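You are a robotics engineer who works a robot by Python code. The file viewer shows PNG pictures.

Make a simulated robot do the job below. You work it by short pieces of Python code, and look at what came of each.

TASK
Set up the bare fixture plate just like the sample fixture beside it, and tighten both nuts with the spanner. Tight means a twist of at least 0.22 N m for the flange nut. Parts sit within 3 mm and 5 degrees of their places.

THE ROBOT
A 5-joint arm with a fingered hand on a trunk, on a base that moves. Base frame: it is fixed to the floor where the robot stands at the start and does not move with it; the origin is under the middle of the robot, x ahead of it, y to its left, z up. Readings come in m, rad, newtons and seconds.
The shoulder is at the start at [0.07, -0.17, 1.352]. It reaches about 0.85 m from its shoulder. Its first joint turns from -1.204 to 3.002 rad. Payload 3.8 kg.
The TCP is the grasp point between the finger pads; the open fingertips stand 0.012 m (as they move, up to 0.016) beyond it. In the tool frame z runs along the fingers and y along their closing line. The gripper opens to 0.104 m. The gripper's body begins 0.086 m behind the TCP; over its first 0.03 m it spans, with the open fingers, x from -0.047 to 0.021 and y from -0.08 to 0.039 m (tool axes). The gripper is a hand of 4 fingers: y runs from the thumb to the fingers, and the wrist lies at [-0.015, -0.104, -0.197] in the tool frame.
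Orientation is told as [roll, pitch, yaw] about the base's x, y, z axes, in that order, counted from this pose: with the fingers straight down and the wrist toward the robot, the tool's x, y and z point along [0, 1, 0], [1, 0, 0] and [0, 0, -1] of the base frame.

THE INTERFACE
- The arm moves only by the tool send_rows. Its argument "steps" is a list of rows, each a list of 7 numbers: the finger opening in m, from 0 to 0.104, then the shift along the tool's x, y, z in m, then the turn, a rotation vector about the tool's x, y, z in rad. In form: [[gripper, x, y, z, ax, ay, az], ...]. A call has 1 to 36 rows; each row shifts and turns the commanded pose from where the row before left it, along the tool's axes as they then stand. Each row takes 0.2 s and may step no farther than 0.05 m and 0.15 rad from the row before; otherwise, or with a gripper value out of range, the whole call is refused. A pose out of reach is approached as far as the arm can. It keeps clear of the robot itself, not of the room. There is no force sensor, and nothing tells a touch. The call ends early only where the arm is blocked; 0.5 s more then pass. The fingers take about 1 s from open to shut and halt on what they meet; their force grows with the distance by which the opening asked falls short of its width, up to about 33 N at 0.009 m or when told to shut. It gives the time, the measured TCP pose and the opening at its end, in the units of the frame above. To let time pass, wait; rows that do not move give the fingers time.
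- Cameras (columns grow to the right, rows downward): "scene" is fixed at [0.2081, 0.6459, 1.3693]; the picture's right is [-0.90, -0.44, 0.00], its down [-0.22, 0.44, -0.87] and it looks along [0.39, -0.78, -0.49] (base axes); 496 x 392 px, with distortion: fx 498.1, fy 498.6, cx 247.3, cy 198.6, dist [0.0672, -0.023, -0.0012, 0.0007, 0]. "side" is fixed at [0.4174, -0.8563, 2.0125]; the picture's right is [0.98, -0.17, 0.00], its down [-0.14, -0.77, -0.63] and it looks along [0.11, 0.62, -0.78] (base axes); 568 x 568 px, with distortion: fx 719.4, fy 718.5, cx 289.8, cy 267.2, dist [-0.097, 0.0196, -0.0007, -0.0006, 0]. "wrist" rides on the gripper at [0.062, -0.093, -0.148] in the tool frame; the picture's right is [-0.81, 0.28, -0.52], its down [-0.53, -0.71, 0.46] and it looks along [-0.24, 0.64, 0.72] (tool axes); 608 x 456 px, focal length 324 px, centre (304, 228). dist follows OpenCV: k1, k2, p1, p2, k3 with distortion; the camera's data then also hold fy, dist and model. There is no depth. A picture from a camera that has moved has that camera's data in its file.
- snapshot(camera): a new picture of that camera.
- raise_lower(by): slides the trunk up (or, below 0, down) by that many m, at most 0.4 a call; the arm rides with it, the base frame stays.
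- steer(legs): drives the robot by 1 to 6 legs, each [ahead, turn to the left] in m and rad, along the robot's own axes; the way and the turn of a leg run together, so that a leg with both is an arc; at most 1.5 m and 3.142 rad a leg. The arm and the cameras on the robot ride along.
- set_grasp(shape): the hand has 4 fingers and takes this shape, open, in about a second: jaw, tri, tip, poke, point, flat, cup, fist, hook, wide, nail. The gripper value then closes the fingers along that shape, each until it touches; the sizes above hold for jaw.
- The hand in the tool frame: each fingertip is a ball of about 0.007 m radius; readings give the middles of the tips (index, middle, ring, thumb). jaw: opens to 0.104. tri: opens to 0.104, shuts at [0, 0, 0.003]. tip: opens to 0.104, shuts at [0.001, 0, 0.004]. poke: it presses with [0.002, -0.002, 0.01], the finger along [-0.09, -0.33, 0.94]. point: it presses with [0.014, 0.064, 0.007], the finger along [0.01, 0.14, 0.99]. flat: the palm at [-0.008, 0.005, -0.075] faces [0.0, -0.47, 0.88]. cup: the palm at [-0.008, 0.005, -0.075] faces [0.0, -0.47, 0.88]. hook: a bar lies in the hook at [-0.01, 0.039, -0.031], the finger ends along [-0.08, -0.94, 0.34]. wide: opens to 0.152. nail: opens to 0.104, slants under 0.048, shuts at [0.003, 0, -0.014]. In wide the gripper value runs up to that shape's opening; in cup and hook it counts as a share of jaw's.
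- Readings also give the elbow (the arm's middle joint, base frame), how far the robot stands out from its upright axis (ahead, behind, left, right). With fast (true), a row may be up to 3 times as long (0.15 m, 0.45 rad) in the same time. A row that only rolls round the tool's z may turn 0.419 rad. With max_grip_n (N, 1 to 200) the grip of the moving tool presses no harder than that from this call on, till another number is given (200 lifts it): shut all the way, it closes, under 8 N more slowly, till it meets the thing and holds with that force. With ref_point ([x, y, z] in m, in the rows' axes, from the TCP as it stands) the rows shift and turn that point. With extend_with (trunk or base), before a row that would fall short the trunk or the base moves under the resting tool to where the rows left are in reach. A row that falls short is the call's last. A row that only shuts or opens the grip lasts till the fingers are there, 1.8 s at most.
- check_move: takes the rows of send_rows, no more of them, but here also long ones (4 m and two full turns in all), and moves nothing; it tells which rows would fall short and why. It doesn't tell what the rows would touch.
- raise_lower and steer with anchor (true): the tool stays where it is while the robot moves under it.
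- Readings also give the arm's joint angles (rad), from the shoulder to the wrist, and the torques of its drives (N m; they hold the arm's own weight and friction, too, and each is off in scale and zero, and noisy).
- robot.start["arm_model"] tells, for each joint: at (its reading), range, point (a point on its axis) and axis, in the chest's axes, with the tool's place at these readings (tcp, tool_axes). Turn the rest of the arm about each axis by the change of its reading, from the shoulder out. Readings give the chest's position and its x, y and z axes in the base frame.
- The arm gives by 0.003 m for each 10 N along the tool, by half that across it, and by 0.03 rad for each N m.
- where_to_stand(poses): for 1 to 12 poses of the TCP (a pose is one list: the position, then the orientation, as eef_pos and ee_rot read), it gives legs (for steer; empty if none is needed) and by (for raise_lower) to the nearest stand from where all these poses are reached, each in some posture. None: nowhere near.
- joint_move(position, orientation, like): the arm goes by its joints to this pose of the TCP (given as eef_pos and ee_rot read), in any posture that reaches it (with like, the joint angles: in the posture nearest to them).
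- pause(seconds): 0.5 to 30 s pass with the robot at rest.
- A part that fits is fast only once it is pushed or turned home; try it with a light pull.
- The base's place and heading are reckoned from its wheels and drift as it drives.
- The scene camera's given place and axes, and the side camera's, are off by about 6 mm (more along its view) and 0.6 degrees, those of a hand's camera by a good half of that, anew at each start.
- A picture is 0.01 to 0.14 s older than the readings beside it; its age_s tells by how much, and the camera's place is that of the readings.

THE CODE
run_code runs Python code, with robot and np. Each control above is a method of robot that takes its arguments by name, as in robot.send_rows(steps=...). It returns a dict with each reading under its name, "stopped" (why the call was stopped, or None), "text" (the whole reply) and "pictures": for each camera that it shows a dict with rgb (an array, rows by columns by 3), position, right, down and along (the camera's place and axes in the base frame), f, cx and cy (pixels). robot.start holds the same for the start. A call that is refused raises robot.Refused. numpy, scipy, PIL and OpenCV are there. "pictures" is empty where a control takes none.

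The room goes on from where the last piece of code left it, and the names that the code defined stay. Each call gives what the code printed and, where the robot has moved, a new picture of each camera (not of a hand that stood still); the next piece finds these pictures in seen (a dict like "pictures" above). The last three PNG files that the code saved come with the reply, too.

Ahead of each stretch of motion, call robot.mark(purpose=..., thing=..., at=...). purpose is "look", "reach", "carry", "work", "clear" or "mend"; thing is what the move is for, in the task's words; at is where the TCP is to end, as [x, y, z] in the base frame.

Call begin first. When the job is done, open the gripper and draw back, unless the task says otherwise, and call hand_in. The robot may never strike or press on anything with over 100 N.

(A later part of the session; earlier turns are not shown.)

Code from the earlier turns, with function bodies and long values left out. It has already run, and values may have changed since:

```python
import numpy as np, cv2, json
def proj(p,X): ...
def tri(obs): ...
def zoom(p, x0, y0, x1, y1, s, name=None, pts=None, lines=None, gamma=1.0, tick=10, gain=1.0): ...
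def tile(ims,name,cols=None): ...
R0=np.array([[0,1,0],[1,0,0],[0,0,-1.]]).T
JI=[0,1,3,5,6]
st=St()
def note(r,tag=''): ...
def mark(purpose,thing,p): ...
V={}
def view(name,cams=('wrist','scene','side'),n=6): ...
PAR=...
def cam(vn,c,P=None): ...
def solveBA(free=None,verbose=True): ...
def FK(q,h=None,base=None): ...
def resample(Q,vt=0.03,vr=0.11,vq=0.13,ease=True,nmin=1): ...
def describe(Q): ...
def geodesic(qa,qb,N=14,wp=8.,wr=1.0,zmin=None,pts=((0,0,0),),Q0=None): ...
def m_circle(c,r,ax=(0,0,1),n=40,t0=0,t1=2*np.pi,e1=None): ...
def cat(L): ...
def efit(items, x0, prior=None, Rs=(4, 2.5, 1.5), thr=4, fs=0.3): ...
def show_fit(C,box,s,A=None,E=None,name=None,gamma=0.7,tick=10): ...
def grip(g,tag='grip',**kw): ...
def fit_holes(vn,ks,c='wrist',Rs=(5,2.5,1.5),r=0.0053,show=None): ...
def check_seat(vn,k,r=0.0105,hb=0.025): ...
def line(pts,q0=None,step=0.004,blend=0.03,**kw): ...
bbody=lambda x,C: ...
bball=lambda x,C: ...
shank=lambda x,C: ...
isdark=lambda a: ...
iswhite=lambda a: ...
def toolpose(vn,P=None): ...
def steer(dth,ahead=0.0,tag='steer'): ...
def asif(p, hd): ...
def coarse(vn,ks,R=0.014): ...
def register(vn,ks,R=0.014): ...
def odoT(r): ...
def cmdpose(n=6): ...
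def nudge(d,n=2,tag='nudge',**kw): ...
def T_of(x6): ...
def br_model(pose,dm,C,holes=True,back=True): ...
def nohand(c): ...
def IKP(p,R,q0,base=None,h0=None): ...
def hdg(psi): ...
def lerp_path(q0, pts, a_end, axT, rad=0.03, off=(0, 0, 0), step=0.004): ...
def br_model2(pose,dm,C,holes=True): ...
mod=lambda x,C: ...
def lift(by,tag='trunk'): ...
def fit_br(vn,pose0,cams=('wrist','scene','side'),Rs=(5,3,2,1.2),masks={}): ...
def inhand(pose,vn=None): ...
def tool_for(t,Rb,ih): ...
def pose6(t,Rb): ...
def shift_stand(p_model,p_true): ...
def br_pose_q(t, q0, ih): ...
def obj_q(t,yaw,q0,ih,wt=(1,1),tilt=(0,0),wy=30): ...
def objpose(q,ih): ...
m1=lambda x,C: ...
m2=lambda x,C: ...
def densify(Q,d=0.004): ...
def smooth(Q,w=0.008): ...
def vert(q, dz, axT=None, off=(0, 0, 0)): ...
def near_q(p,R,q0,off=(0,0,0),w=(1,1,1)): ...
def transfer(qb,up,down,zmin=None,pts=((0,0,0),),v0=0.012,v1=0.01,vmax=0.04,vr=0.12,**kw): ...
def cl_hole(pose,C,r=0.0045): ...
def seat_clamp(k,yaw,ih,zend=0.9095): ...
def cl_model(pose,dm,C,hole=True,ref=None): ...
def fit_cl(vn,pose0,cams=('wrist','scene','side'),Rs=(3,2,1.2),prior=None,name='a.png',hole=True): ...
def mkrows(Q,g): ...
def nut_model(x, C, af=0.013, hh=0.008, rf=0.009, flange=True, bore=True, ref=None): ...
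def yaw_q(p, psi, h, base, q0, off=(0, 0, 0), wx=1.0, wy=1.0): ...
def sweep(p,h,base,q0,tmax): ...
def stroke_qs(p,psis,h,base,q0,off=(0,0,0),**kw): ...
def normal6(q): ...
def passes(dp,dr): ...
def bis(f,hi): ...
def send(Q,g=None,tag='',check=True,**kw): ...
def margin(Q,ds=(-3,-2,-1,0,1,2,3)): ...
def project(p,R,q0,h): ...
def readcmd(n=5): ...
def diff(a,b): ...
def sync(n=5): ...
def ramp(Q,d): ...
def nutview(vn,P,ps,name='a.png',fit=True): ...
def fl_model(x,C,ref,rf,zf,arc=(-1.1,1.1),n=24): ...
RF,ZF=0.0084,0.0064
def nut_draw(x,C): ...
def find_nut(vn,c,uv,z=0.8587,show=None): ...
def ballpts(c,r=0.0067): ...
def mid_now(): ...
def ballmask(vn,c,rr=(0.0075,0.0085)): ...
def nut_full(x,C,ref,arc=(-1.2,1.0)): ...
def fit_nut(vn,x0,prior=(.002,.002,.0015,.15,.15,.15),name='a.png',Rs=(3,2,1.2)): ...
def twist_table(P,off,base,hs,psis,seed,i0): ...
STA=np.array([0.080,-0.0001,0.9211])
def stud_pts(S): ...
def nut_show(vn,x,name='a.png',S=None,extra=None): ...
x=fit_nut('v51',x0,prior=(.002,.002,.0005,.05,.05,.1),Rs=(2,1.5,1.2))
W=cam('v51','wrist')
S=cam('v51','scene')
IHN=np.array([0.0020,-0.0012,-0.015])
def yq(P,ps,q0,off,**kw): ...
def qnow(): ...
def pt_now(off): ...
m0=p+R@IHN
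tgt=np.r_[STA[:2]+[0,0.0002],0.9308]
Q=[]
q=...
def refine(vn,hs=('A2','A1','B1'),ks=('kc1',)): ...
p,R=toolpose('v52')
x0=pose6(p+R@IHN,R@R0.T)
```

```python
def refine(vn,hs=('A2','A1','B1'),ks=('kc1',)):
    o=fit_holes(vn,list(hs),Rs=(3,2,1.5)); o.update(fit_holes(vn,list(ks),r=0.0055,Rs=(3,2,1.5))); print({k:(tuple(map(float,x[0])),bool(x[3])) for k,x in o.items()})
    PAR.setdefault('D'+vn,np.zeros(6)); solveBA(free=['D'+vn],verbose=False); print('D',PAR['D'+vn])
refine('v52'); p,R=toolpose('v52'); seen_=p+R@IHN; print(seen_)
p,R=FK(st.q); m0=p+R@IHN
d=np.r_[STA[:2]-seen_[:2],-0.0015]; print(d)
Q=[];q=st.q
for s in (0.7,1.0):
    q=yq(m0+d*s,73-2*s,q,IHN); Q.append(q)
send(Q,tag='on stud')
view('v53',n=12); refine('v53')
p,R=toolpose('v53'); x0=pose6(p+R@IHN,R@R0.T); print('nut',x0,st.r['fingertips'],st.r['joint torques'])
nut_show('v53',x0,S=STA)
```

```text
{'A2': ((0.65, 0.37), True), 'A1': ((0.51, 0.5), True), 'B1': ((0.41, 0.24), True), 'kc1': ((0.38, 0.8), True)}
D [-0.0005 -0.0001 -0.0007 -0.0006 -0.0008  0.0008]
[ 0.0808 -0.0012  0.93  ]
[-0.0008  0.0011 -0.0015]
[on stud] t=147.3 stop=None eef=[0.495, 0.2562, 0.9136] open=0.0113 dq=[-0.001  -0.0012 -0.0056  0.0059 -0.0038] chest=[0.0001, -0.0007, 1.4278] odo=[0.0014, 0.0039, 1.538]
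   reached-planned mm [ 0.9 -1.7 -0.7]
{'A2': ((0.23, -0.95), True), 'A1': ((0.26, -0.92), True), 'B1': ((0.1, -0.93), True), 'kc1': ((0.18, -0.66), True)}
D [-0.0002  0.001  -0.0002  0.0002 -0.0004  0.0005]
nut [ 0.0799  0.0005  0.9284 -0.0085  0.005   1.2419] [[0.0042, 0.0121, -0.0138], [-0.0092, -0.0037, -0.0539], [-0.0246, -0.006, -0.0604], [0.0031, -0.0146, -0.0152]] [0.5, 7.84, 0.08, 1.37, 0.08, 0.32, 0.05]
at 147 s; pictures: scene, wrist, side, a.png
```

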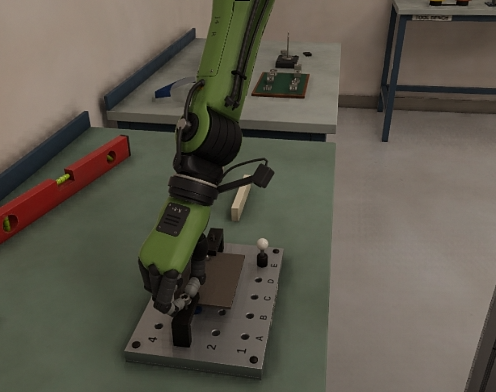

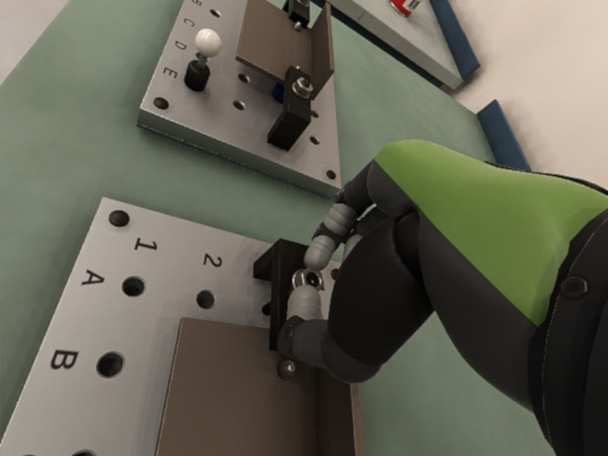

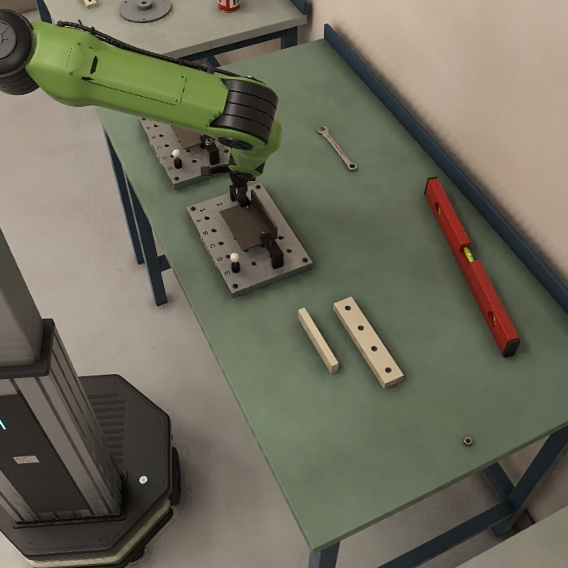

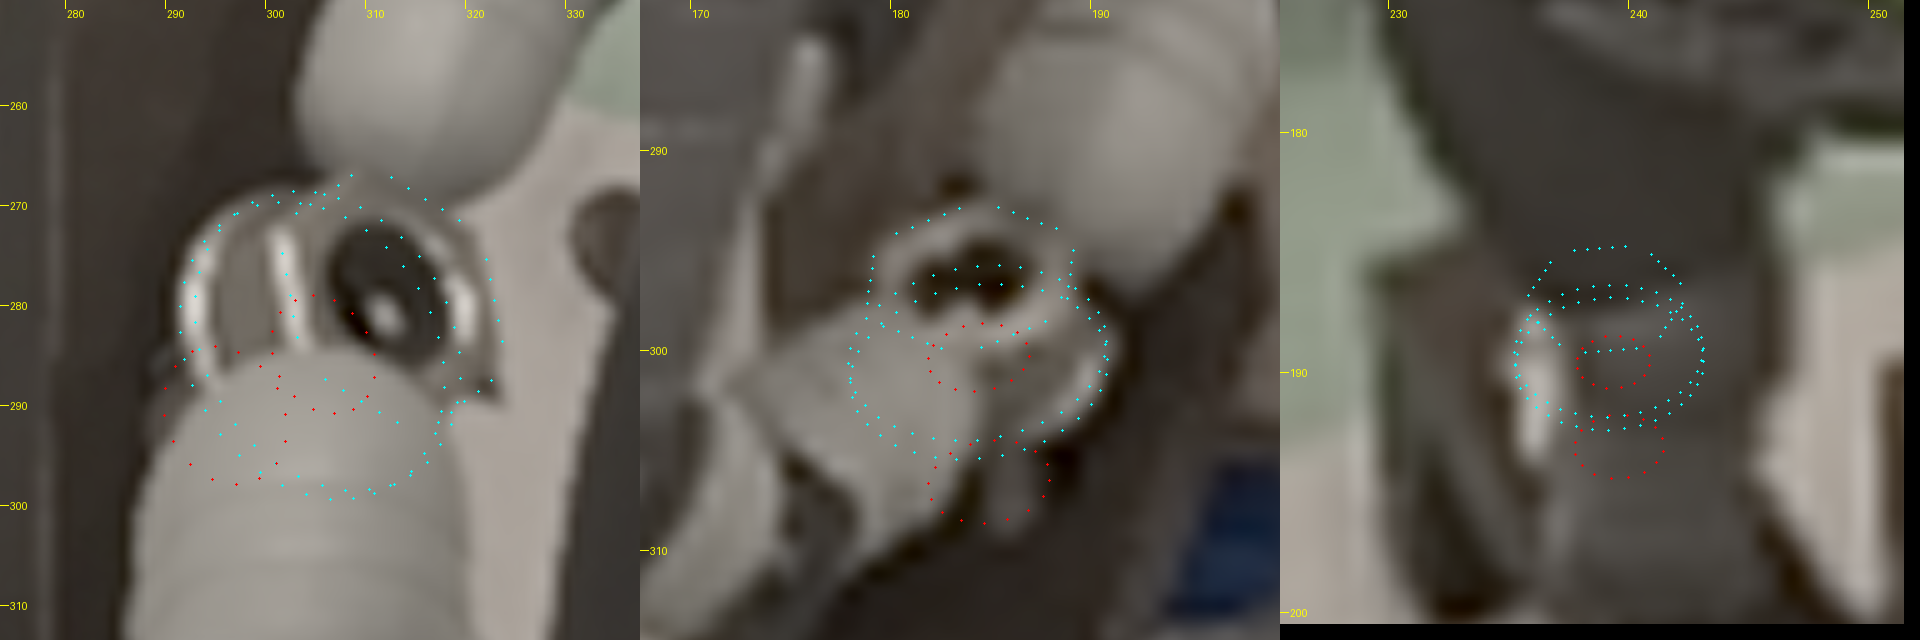

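```python
mark('work','flange nut',np.r_[STA[:2],0.911])
p,R=FK(st.q); m0=p+R@IHN; print(m0)
d=np.array([0,-0.0006,-0.0025])
Q=[];q=st.q
for s in (0.35,0.7,1.0):
    q=yq(m0+d*s,71-10*s,q,IHN); Q.append(q)
send(Q,tag='press on')
view('v54',n=12); refine('v54')
p,R=toolpose('v54'); x0=pose6(p+R@IHN,R@R0.T); print('nut',x0,st.r['fingertips'],st.r['joint torques'])
nut_show('v54',x0,S=STA)
```

```text
[0.0792 0.0012 0.9293]
[press on] t=148.2 stop=None eef=[0.4947, 0.2544, 0.9112] open=0.0115 dq=[ 0.0013 -0.0064 -0.0066  0.0085 -0.0084] chest=[0.0003, 0.0001, 1.4288] odo=[0.0014, 0.0039, 1.538]
   reached-planned mm [ 0.2 -1.6 -0.4]
{'A2': ((0.17, -0.8), True), 'A1': ((0.07, -0.84), True), 'B1': ((-0.06, -0.9), True), 'kc1': ((0.03, -0.55), True)}
D [-0.      0.0009 -0.0004  0.0001 -0.0006  0.0006]
nut [ 0.0793 -0.0001  0.926  -0.0223  0.0154  1.0681] [[0.0042, 0.0121, -0.0138], [-0.0092, -0.0037, -0.0539], [-0.0246, -0.006, -0.0604], [0.0031, -0.0146, -0.0152]] [0.41, 7.34, 0.0, 1.71, 0.07, 0.4, 0.03]
at 148 s; pictures: scene, wrist, side, a.png
```

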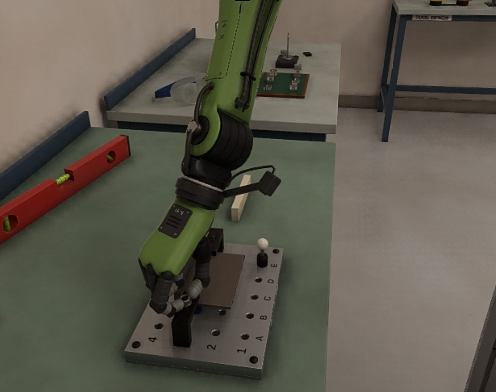

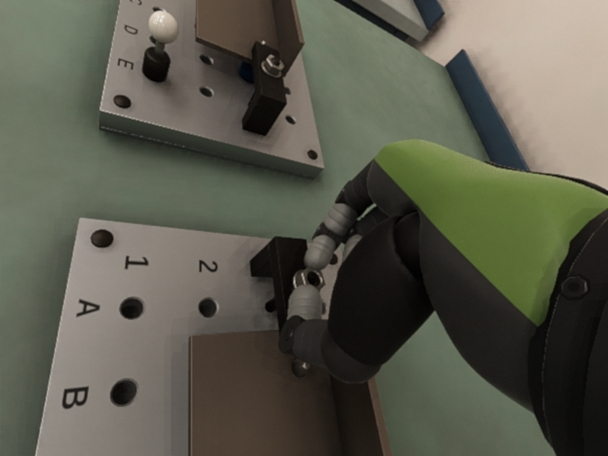

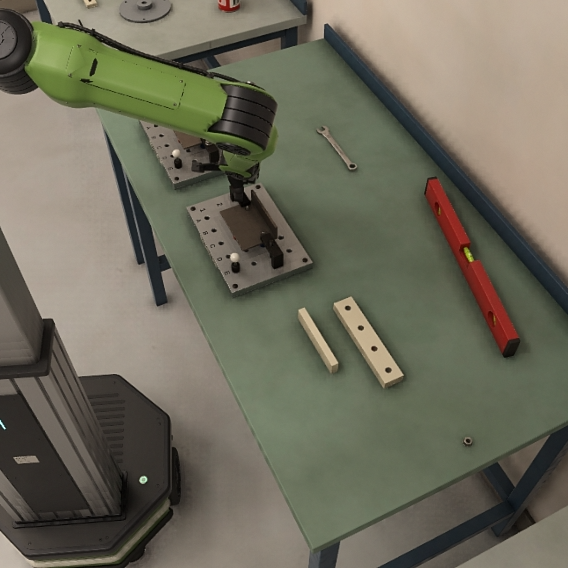

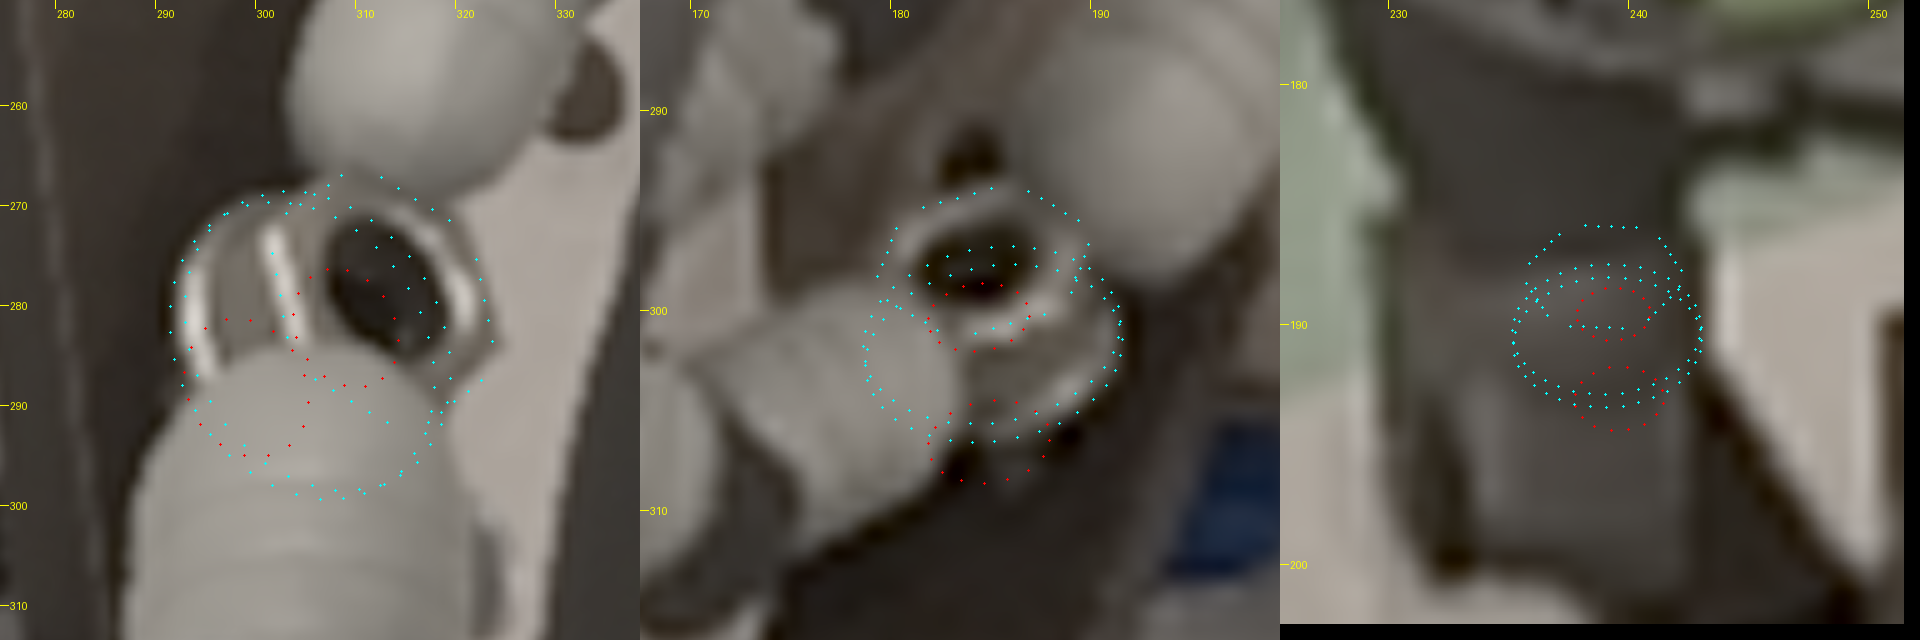

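```python
p,R=FK(st.q); m0=p+R@IHN; print(m0)
d=np.array([0.0005,-0.0001,-0.002])
Q=[];q=st.q
for s in (0.2,0.5,0.8,1.0):
    q=yq(m0+d*s,61-21*s,q,IHN); Q.append(q)
send(Q,tag='turn on')
view('v55',n=12); refine('v55')
p,R=toolpose('v55'); x0=pose6(p+R@IHN,R@R0.T); print('nut',x0,st.r['fingertips'],st.r['joint torques'])
nut_show('v55',x0,S=STA)
```

```text
[0.0792 0.0006 0.9278]
[turn on] t=149.9 stop=None eef=[0.4958, 0.2539, 0.91] open=0.0114 dq=[-0.007   0.006  -0.0007  0.005   0.0042] chest=[0.0001, -0.0, 1.4287] odo=[0.0014, 0.0039, 1.538]
   reached-planned mm [-0.3 -1.7 -0.3]
{'A2': ((-0.1, -1.04), True), 'A1': ((-0.2, -1.04), True), 'kc1': ((-0.22, -0.81), True)}
D [ 0.0002  0.001  -0.0003  0.0004 -0.0006 -0.0001]
nut [ 0.0797 -0.0002  0.9253 -0.0149  0.0114  0.7017] [[0.0032, 0.0123, -0.014], [-0.0092, -0.0037, -0.0539], [-0.0246, -0.006, -0.0604], [0.0031, -0.0146, -0.0152]] [0.44, 8.37, 0.2, 1.34, 0.1, 0.06, 0.01]
at 150 s; pictures: scene, wrist, side, a.png
```

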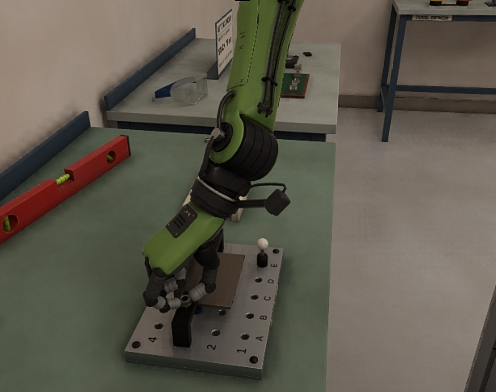

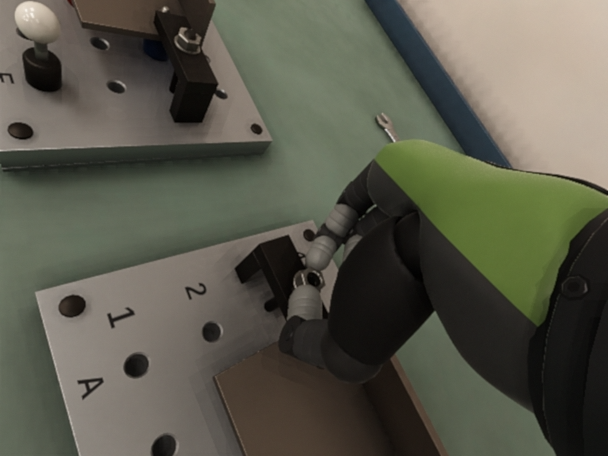

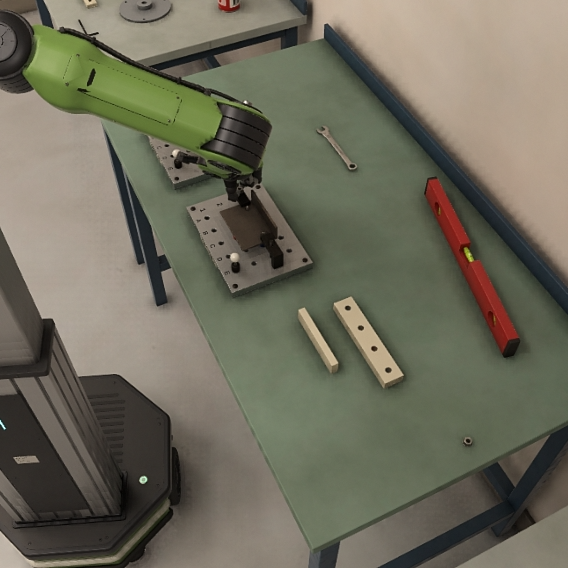

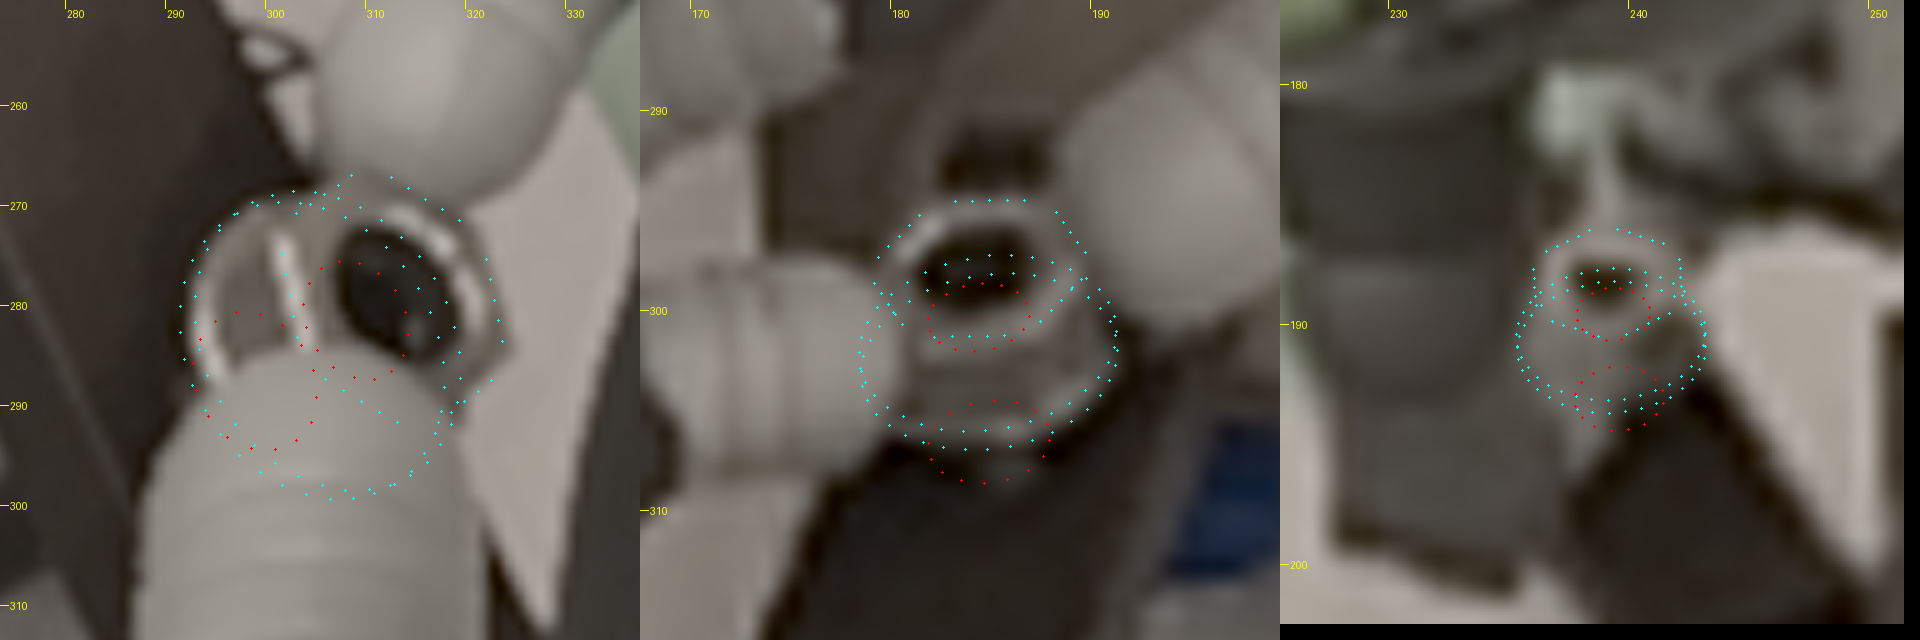

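```python
def toolgrid(vn,c,box,s,pts,gamma=0.5):
    p,R=toolpose(vn); C=cam(vn,c); return show_fit(C,box,s,p+np.array(pts)@R.T,gamma=gamma)
P_=[[-0.012,0.022,-0.032],[-0.03,0.02,-0.038],[0.004,0.033,-0.014],[0.004,0.05,-0.03]]
tile([toolgrid('v50','scene',(0,170,100,265),8,P_),toolgrid('v55','scene',(135,245,225,335),8,P_),toolgrid('v49','scene',(100,195,170,260),11,P_),toolgrid('v50','side',(260,85,330,150),11,P_)],'a.png',2)
```

```text
at 150 s; pictures: a.png
```

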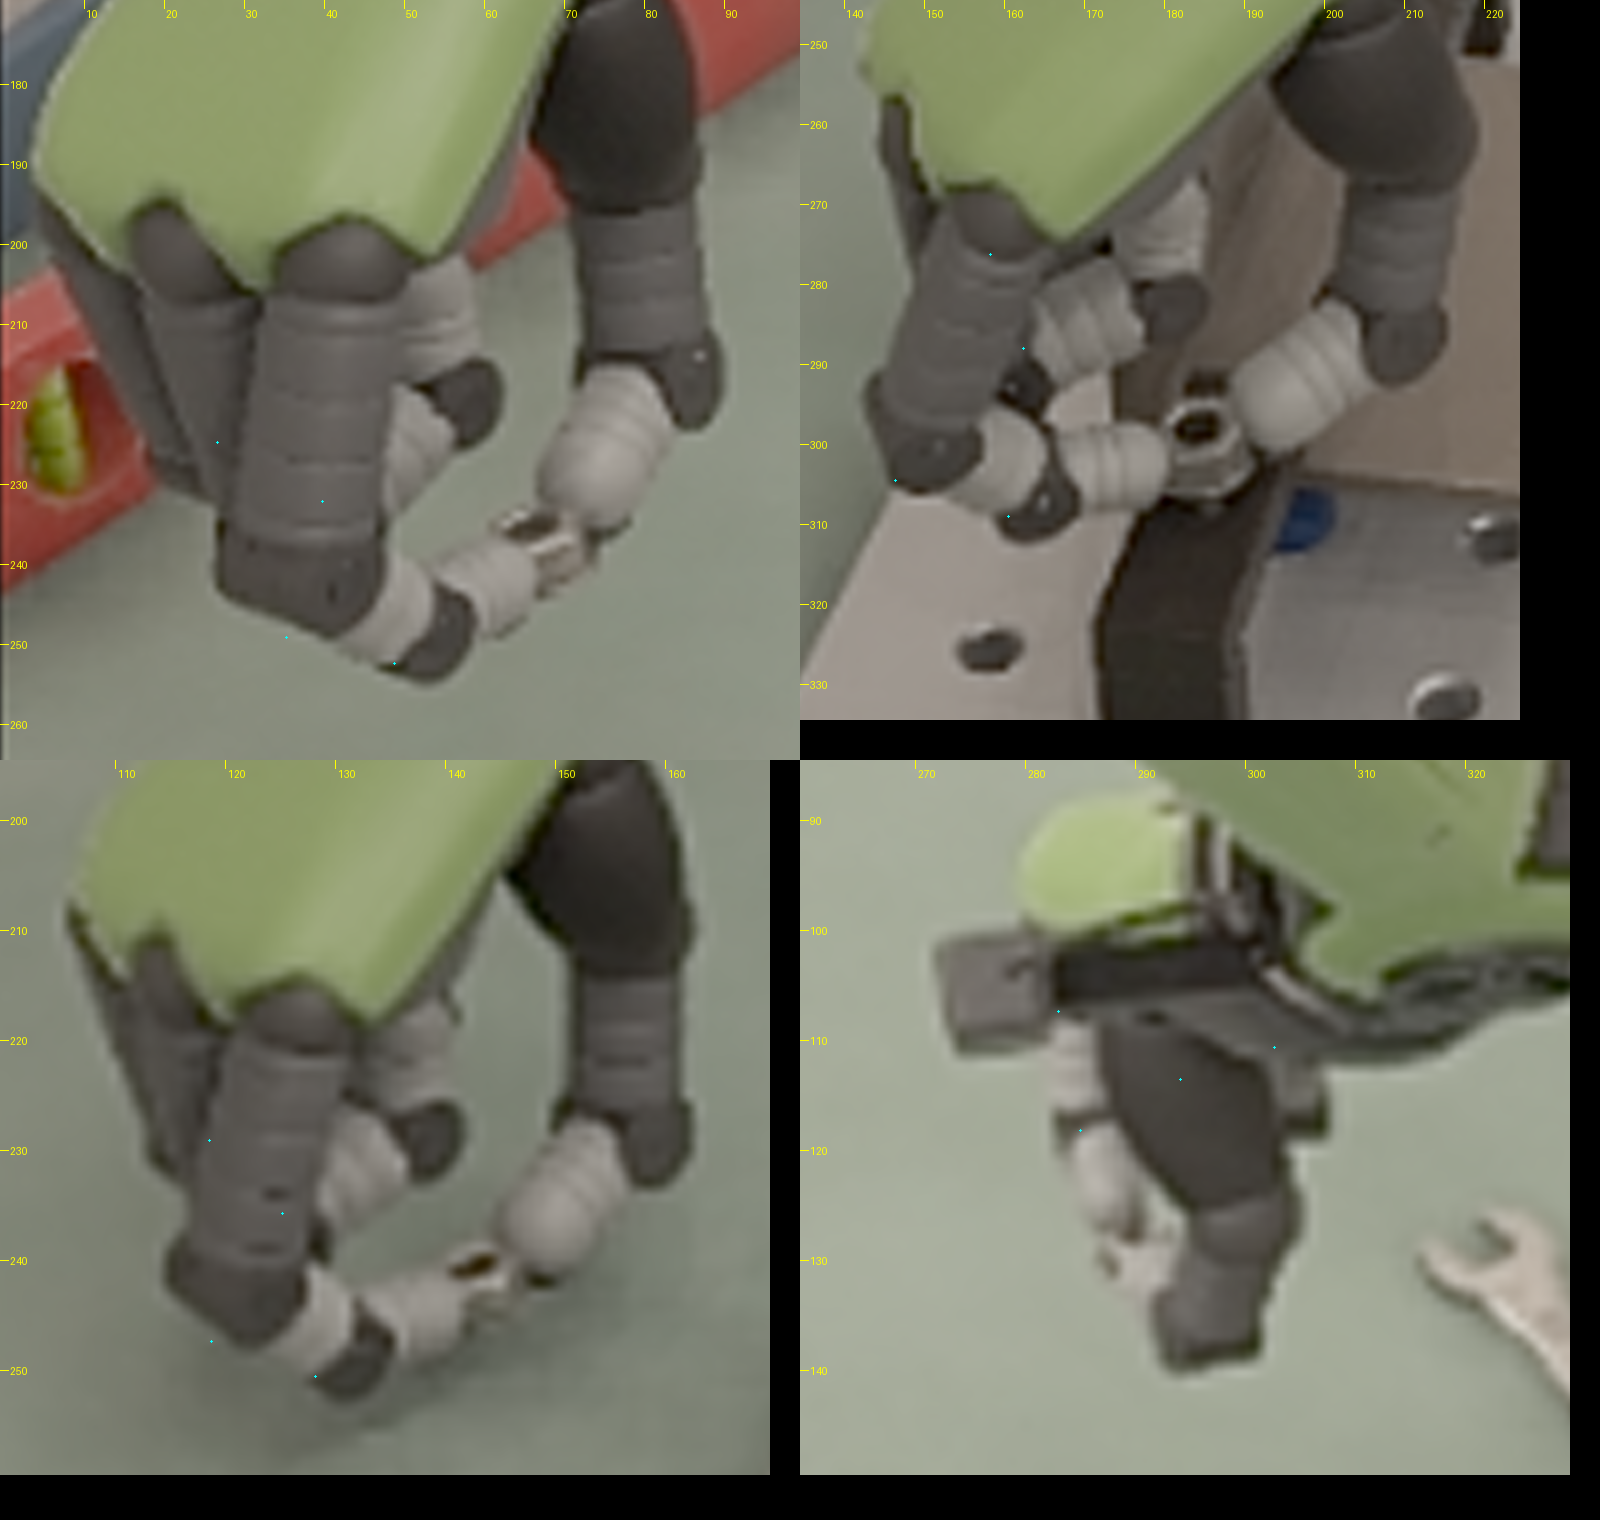

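```python
p,R=FK(st.q); m0=p+R@IHN; print(m0)
d=np.array([0.0002,-0.0002,-0.001])
Q=[];q=st.q
for s in (0.07,0.2,0.35,0.5,0.65,0.8,0.93,1.0):
    q=yq(m0+d*s,40-44*s,q,IHN); Q.append(q)
describe(Q[-1:])
send(Q,tag='turn on')
view('v56',n=12); refine('v56',hs=('A2','A1','A4'),ks=('kc1','kc2','ks3'))
p,R=toolpose('v56'); x0=pose6(p+R@IHN,R@R0.T); print('nut',x0,st.r['fingertips'],st.r['joint torques'])
nut_show('v56',x0,S=STA)
```

```text
[0.0797 0.0005 0.9257]
[-0.58  0.85  1.87 -1.26  1.79] [ 0.082 -0.002  0.91 ] yaw -4 tilt 2.6
[turn on] t=152.0 stop=None eef=[0.4946, 0.2524, 0.9094] open=0.0103 dq=[-0.0072  0.0068  0.0051 -0.0004  0.0079] chest=[0.0003, -0.0002, 1.4288] odo=[0.0014, 0.0038, 1.538]
   reached-planned mm [ 0.2 -1.2  1.4]
{'A2': ((1.12, -0.58), True), 'A4': ((1.4, -0.71), False), 'kc2': ((2.04, -0.64), True), 'ks3': ((2.3, 0.19), False)}
D [-0.0008  0.0004 -0.0009 -0.0004  0.0015  0.0012]
nut [ 0.0793 -0.0005  0.9252  0.0005 -0.0468 -0.068 ] [[0.0026, 0.0119, -0.0133], [-0.0084, -0.0035, -0.0576], [-0.0248, -0.0051, -0.0644], [0.0015, -0.014, -0.015]] [0.88, 9.22, -0.09, 3.93, 0.08, 0.33, 0.17]
at 152 s; pictures: scene, wrist, side, a.png
```

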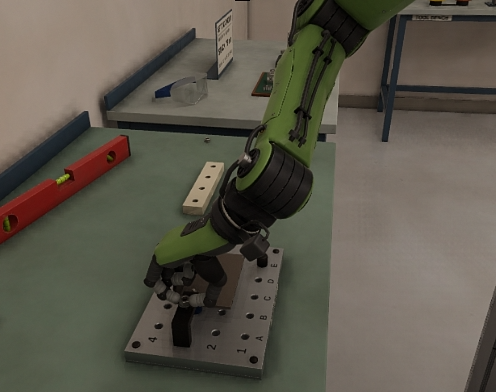

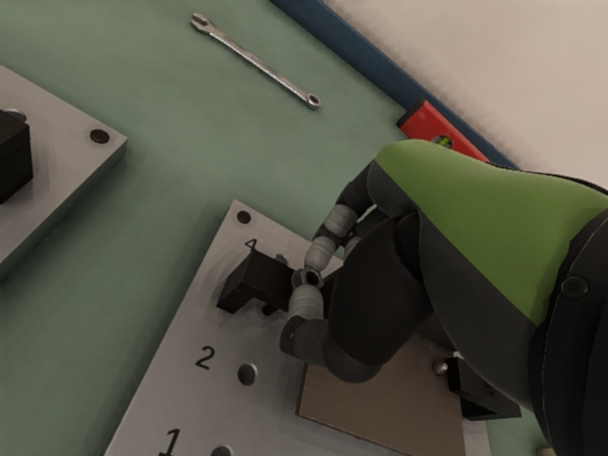

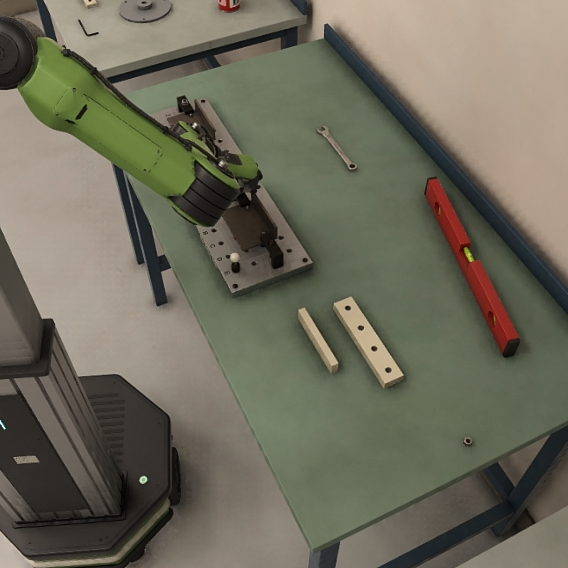

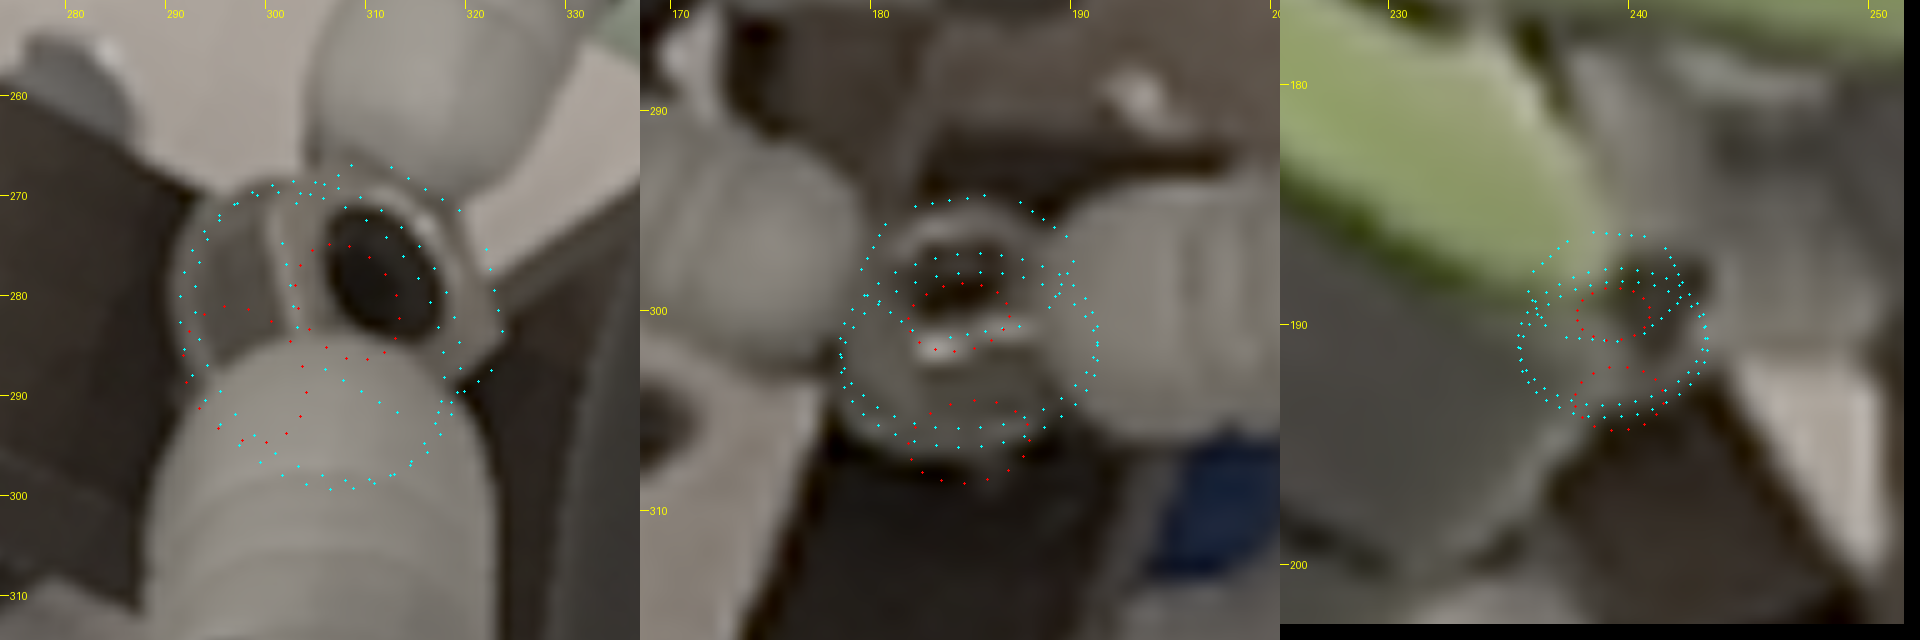

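```python
grip(0.026,'let go',max_grip_n=20)
view('v57',n=16); refine('v57',hs=('A2','A1'),ks=('kc1','kc2'))
def fit_on_stud(vn,S,z0,a0=None,cams=('wrist','scene'),name='a.png',masks=True):
    best=None
    def mod(x,C,ref): return cat([nut_model(np.r_[S[:2]+x[2:4],x[0],0,0,x[1]],C,bore=False),m_circle(np.r_[S[:2]+x[2:4],x[0]],0.0038,n=14),fl_model(np.r_[S[:2]+x[2:4],x[0],0,0,0],C,ref,RF,ZF,arc=(-1.2,1.2),n=16)])
    for z in np.atleast_1d(z0):
        for a in (np.radians(np.arange(0,60,12)) if a0 is None else [a0]):
            ref=np.r_[S[:2],z,0,0,0]
            it=[(cam(vn,c),lambda x,C:mod(x,C,ref),ballmask(vn,c) if (c=='wrist' and masks) else None) for c in cams]
            y=efit(it,[z,a,0,0],[.002,.3,.0004,.0004],Rs=(2.5,1.5,1.2),thr=2.5)
            sc=efit.res/max(efit.n,1)**0.5
            if best is None or sc<best[0]: best=(sc,y,efit.res,efit.n)
    y=best[1]; x=np.r_[S[:2]+y[2:4],y[0],0,0,y[1]]; print('nut top z %.4f flats %.1f off %s res %.2f n %d'%(y[0],np.degrees(y[1])%60,(y[2:4]*1000).round(1),best[2],best[3])); nut_show(vn,x,name); return x
x=fit_on_stud('v57',STA,[0.9245,0.922,0.9195])
```

```text
[let go] t=153.3 stop=None eef=[0.4944, 0.253, 0.9098] open=0.0262 dq=[-0.0082  0.0068  0.0061  0.0016  0.0079] chest=[0.0001, -0.0, 1.4287] odo=[0.0014, 0.0039, 1.538]
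[[0.0022, 0.0192, -0.0142], [-0.0097, -0.0051, -0.0478], [-0.0249, -0.0074, -0.0557], [0.0019, -0.0213, -0.0149]]
{'A2': ((0.59, -1.05), True), 'kc2': ((1.18, -1.25), True)}
D [-0.0004  0.0009 -0.0006  0.0002  0.0009  0.0014]
nut top z 0.9232 flats 57.8 off [-0.1  0.2] res 0.30 n 118
at 153 s; pictures: scene, wrist, side, a.png
```

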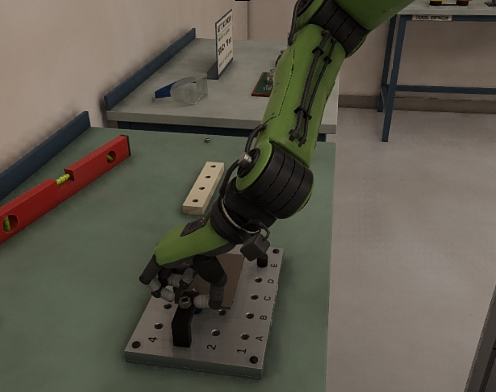

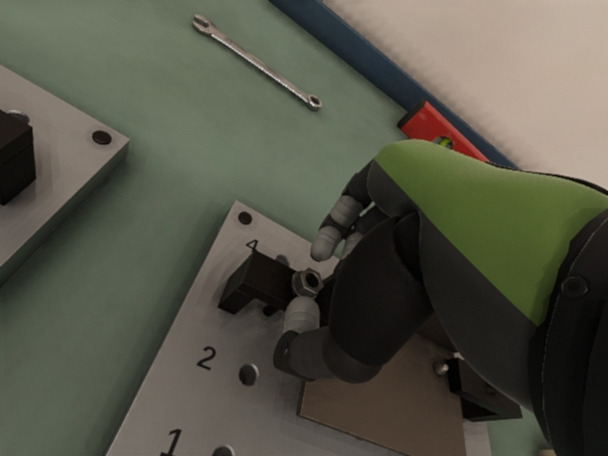

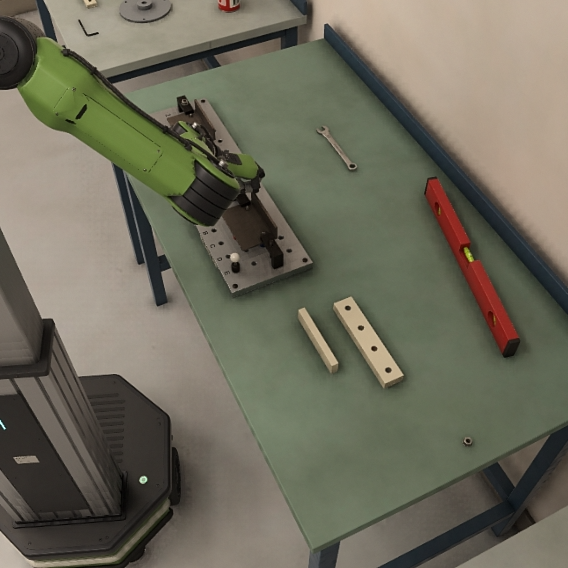

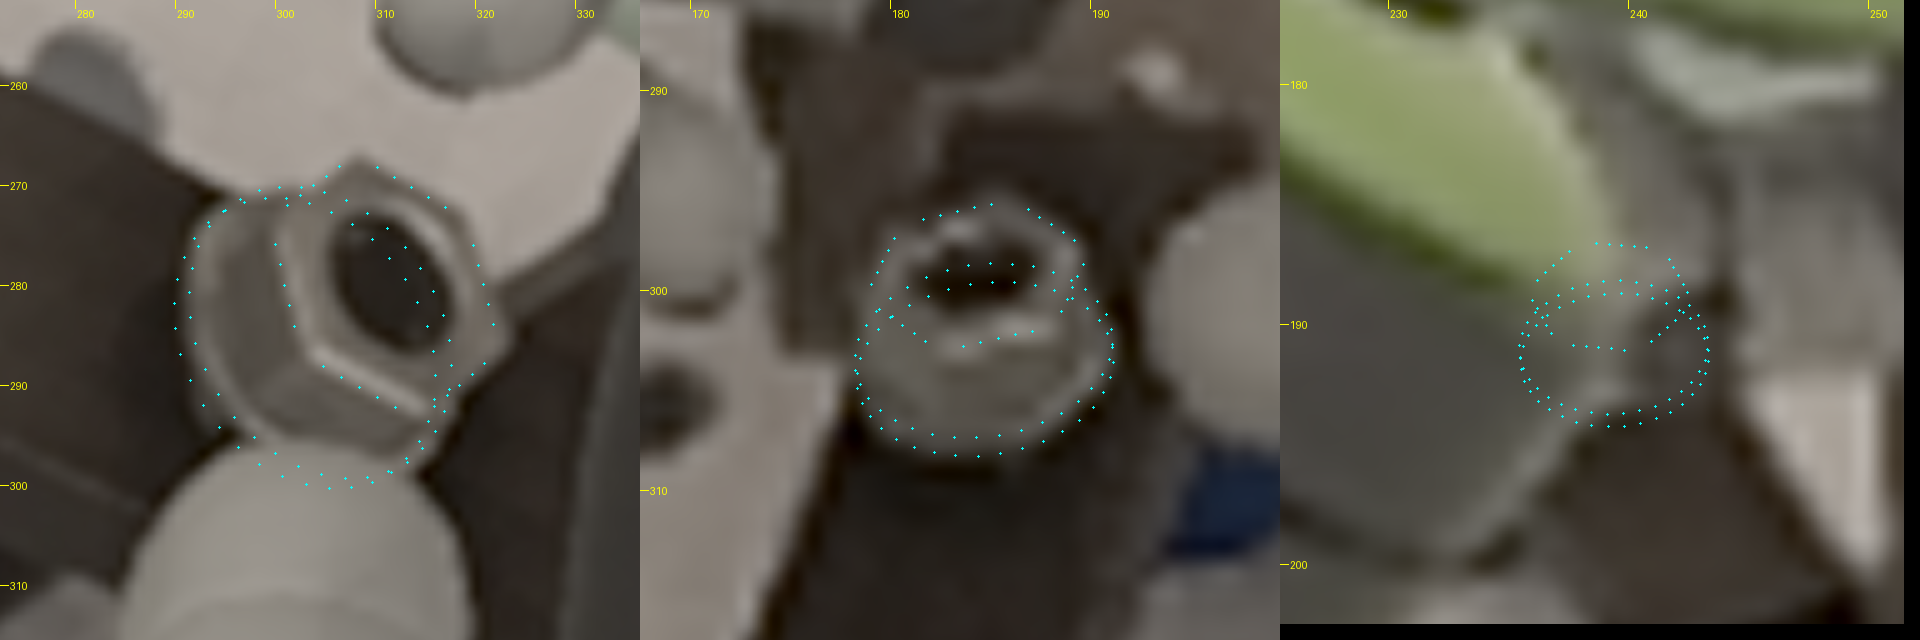

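```python
p,R=FK(st.q)
tg=np.r_[STA[:2]+0.017*hdg(np.radians(15))[:2],0.946]
qb=yq(tg,15,st.q,np.array([0.0026,0,0]))
A=vert(st.q,0.014); G=geodesic(A[-1],qb,N=6); Q=resample(smooth(np.vstack([A,G[1:]])),vt=0.010,vr=0.1); Q[-1]=qb
describe(Q); margin(Q)
mark('reach','flange nut',np.r_[tg[:2],0.926])
send(Q,tag='off nut')
r=robot.set_grasp(shape='poke'); st.g=0.104; note(r,'poke'); print(r['fingertips'],r['opening'])
view('v58',n=12)
tile([toolgrid('v58','scene',(115,215,235,325),7,r['fingertips']),toolgrid('v58','wrist',(240,170,400,380),4,r['fingertips'])],'a.png')
```

```text
[-0.59  0.85  1.89 -1.27  1.8 ] [ 0.082 -0.002  0.913] yaw -4 tilt 2.9
[-0.61  0.88  1.91 -1.27  1.82] [ 0.083 -0.002  0.92 ] yaw -3 tilt 3.5
[-0.66  0.94  1.93 -1.22  1.85] [ 0.086 -0.002  0.929] yaw -0 tilt 4.3
[-0.73  1.02  1.94 -1.13  1.89] [ 0.09  -0.001  0.935] yaw 5 tilt 4.6
[-0.8   1.11  1.95 -1.04  1.93] [ 0.094 -0.     0.941] yaw 10 tilt 4.4
[-0.85  1.18  1.94 -0.98  1.97] [0.097 0.001 0.945] yaw 14 tilt 3.9
[-0.87  1.21  1.94 -0.96  1.98] [0.097 0.002 0.946] yaw 15 tilt 3.7
margin  -3:ok -2:ok -1:ok 0:ok 1:ok 2:ok 3:ok
[off nut] t=155.9 stop=None eef=[0.5099, 0.2617, 0.9472] open=0.0264 dq=[-0.0173  0.0246  0.0036  0.0069  0.0346] chest=[0.0001, -0.0001, 1.4288] odo=[0.0014, 0.0039, 1.538]
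   reached-planned mm [0.5 0.2 2.1]
[poke] t=157.5 stop=None eef=[0.51, 0.2618, 0.947] open=0.0001 dq=[-0.0173  0.0226  0.0016  0.0069  0.0336] chest=[0.0, -0.0001, 1.4287] odo=[0.0014, 0.0039, 1.538]
[[0.0019, 0.005, 0.005], [-0.0089, -0.0023, -0.042], [-0.0254, -0.0073, -0.0516], [0.0095, -0.0015, -0.0391]] 0.0001
at 157 s; pictures: scene, wrist, side, a.png
```

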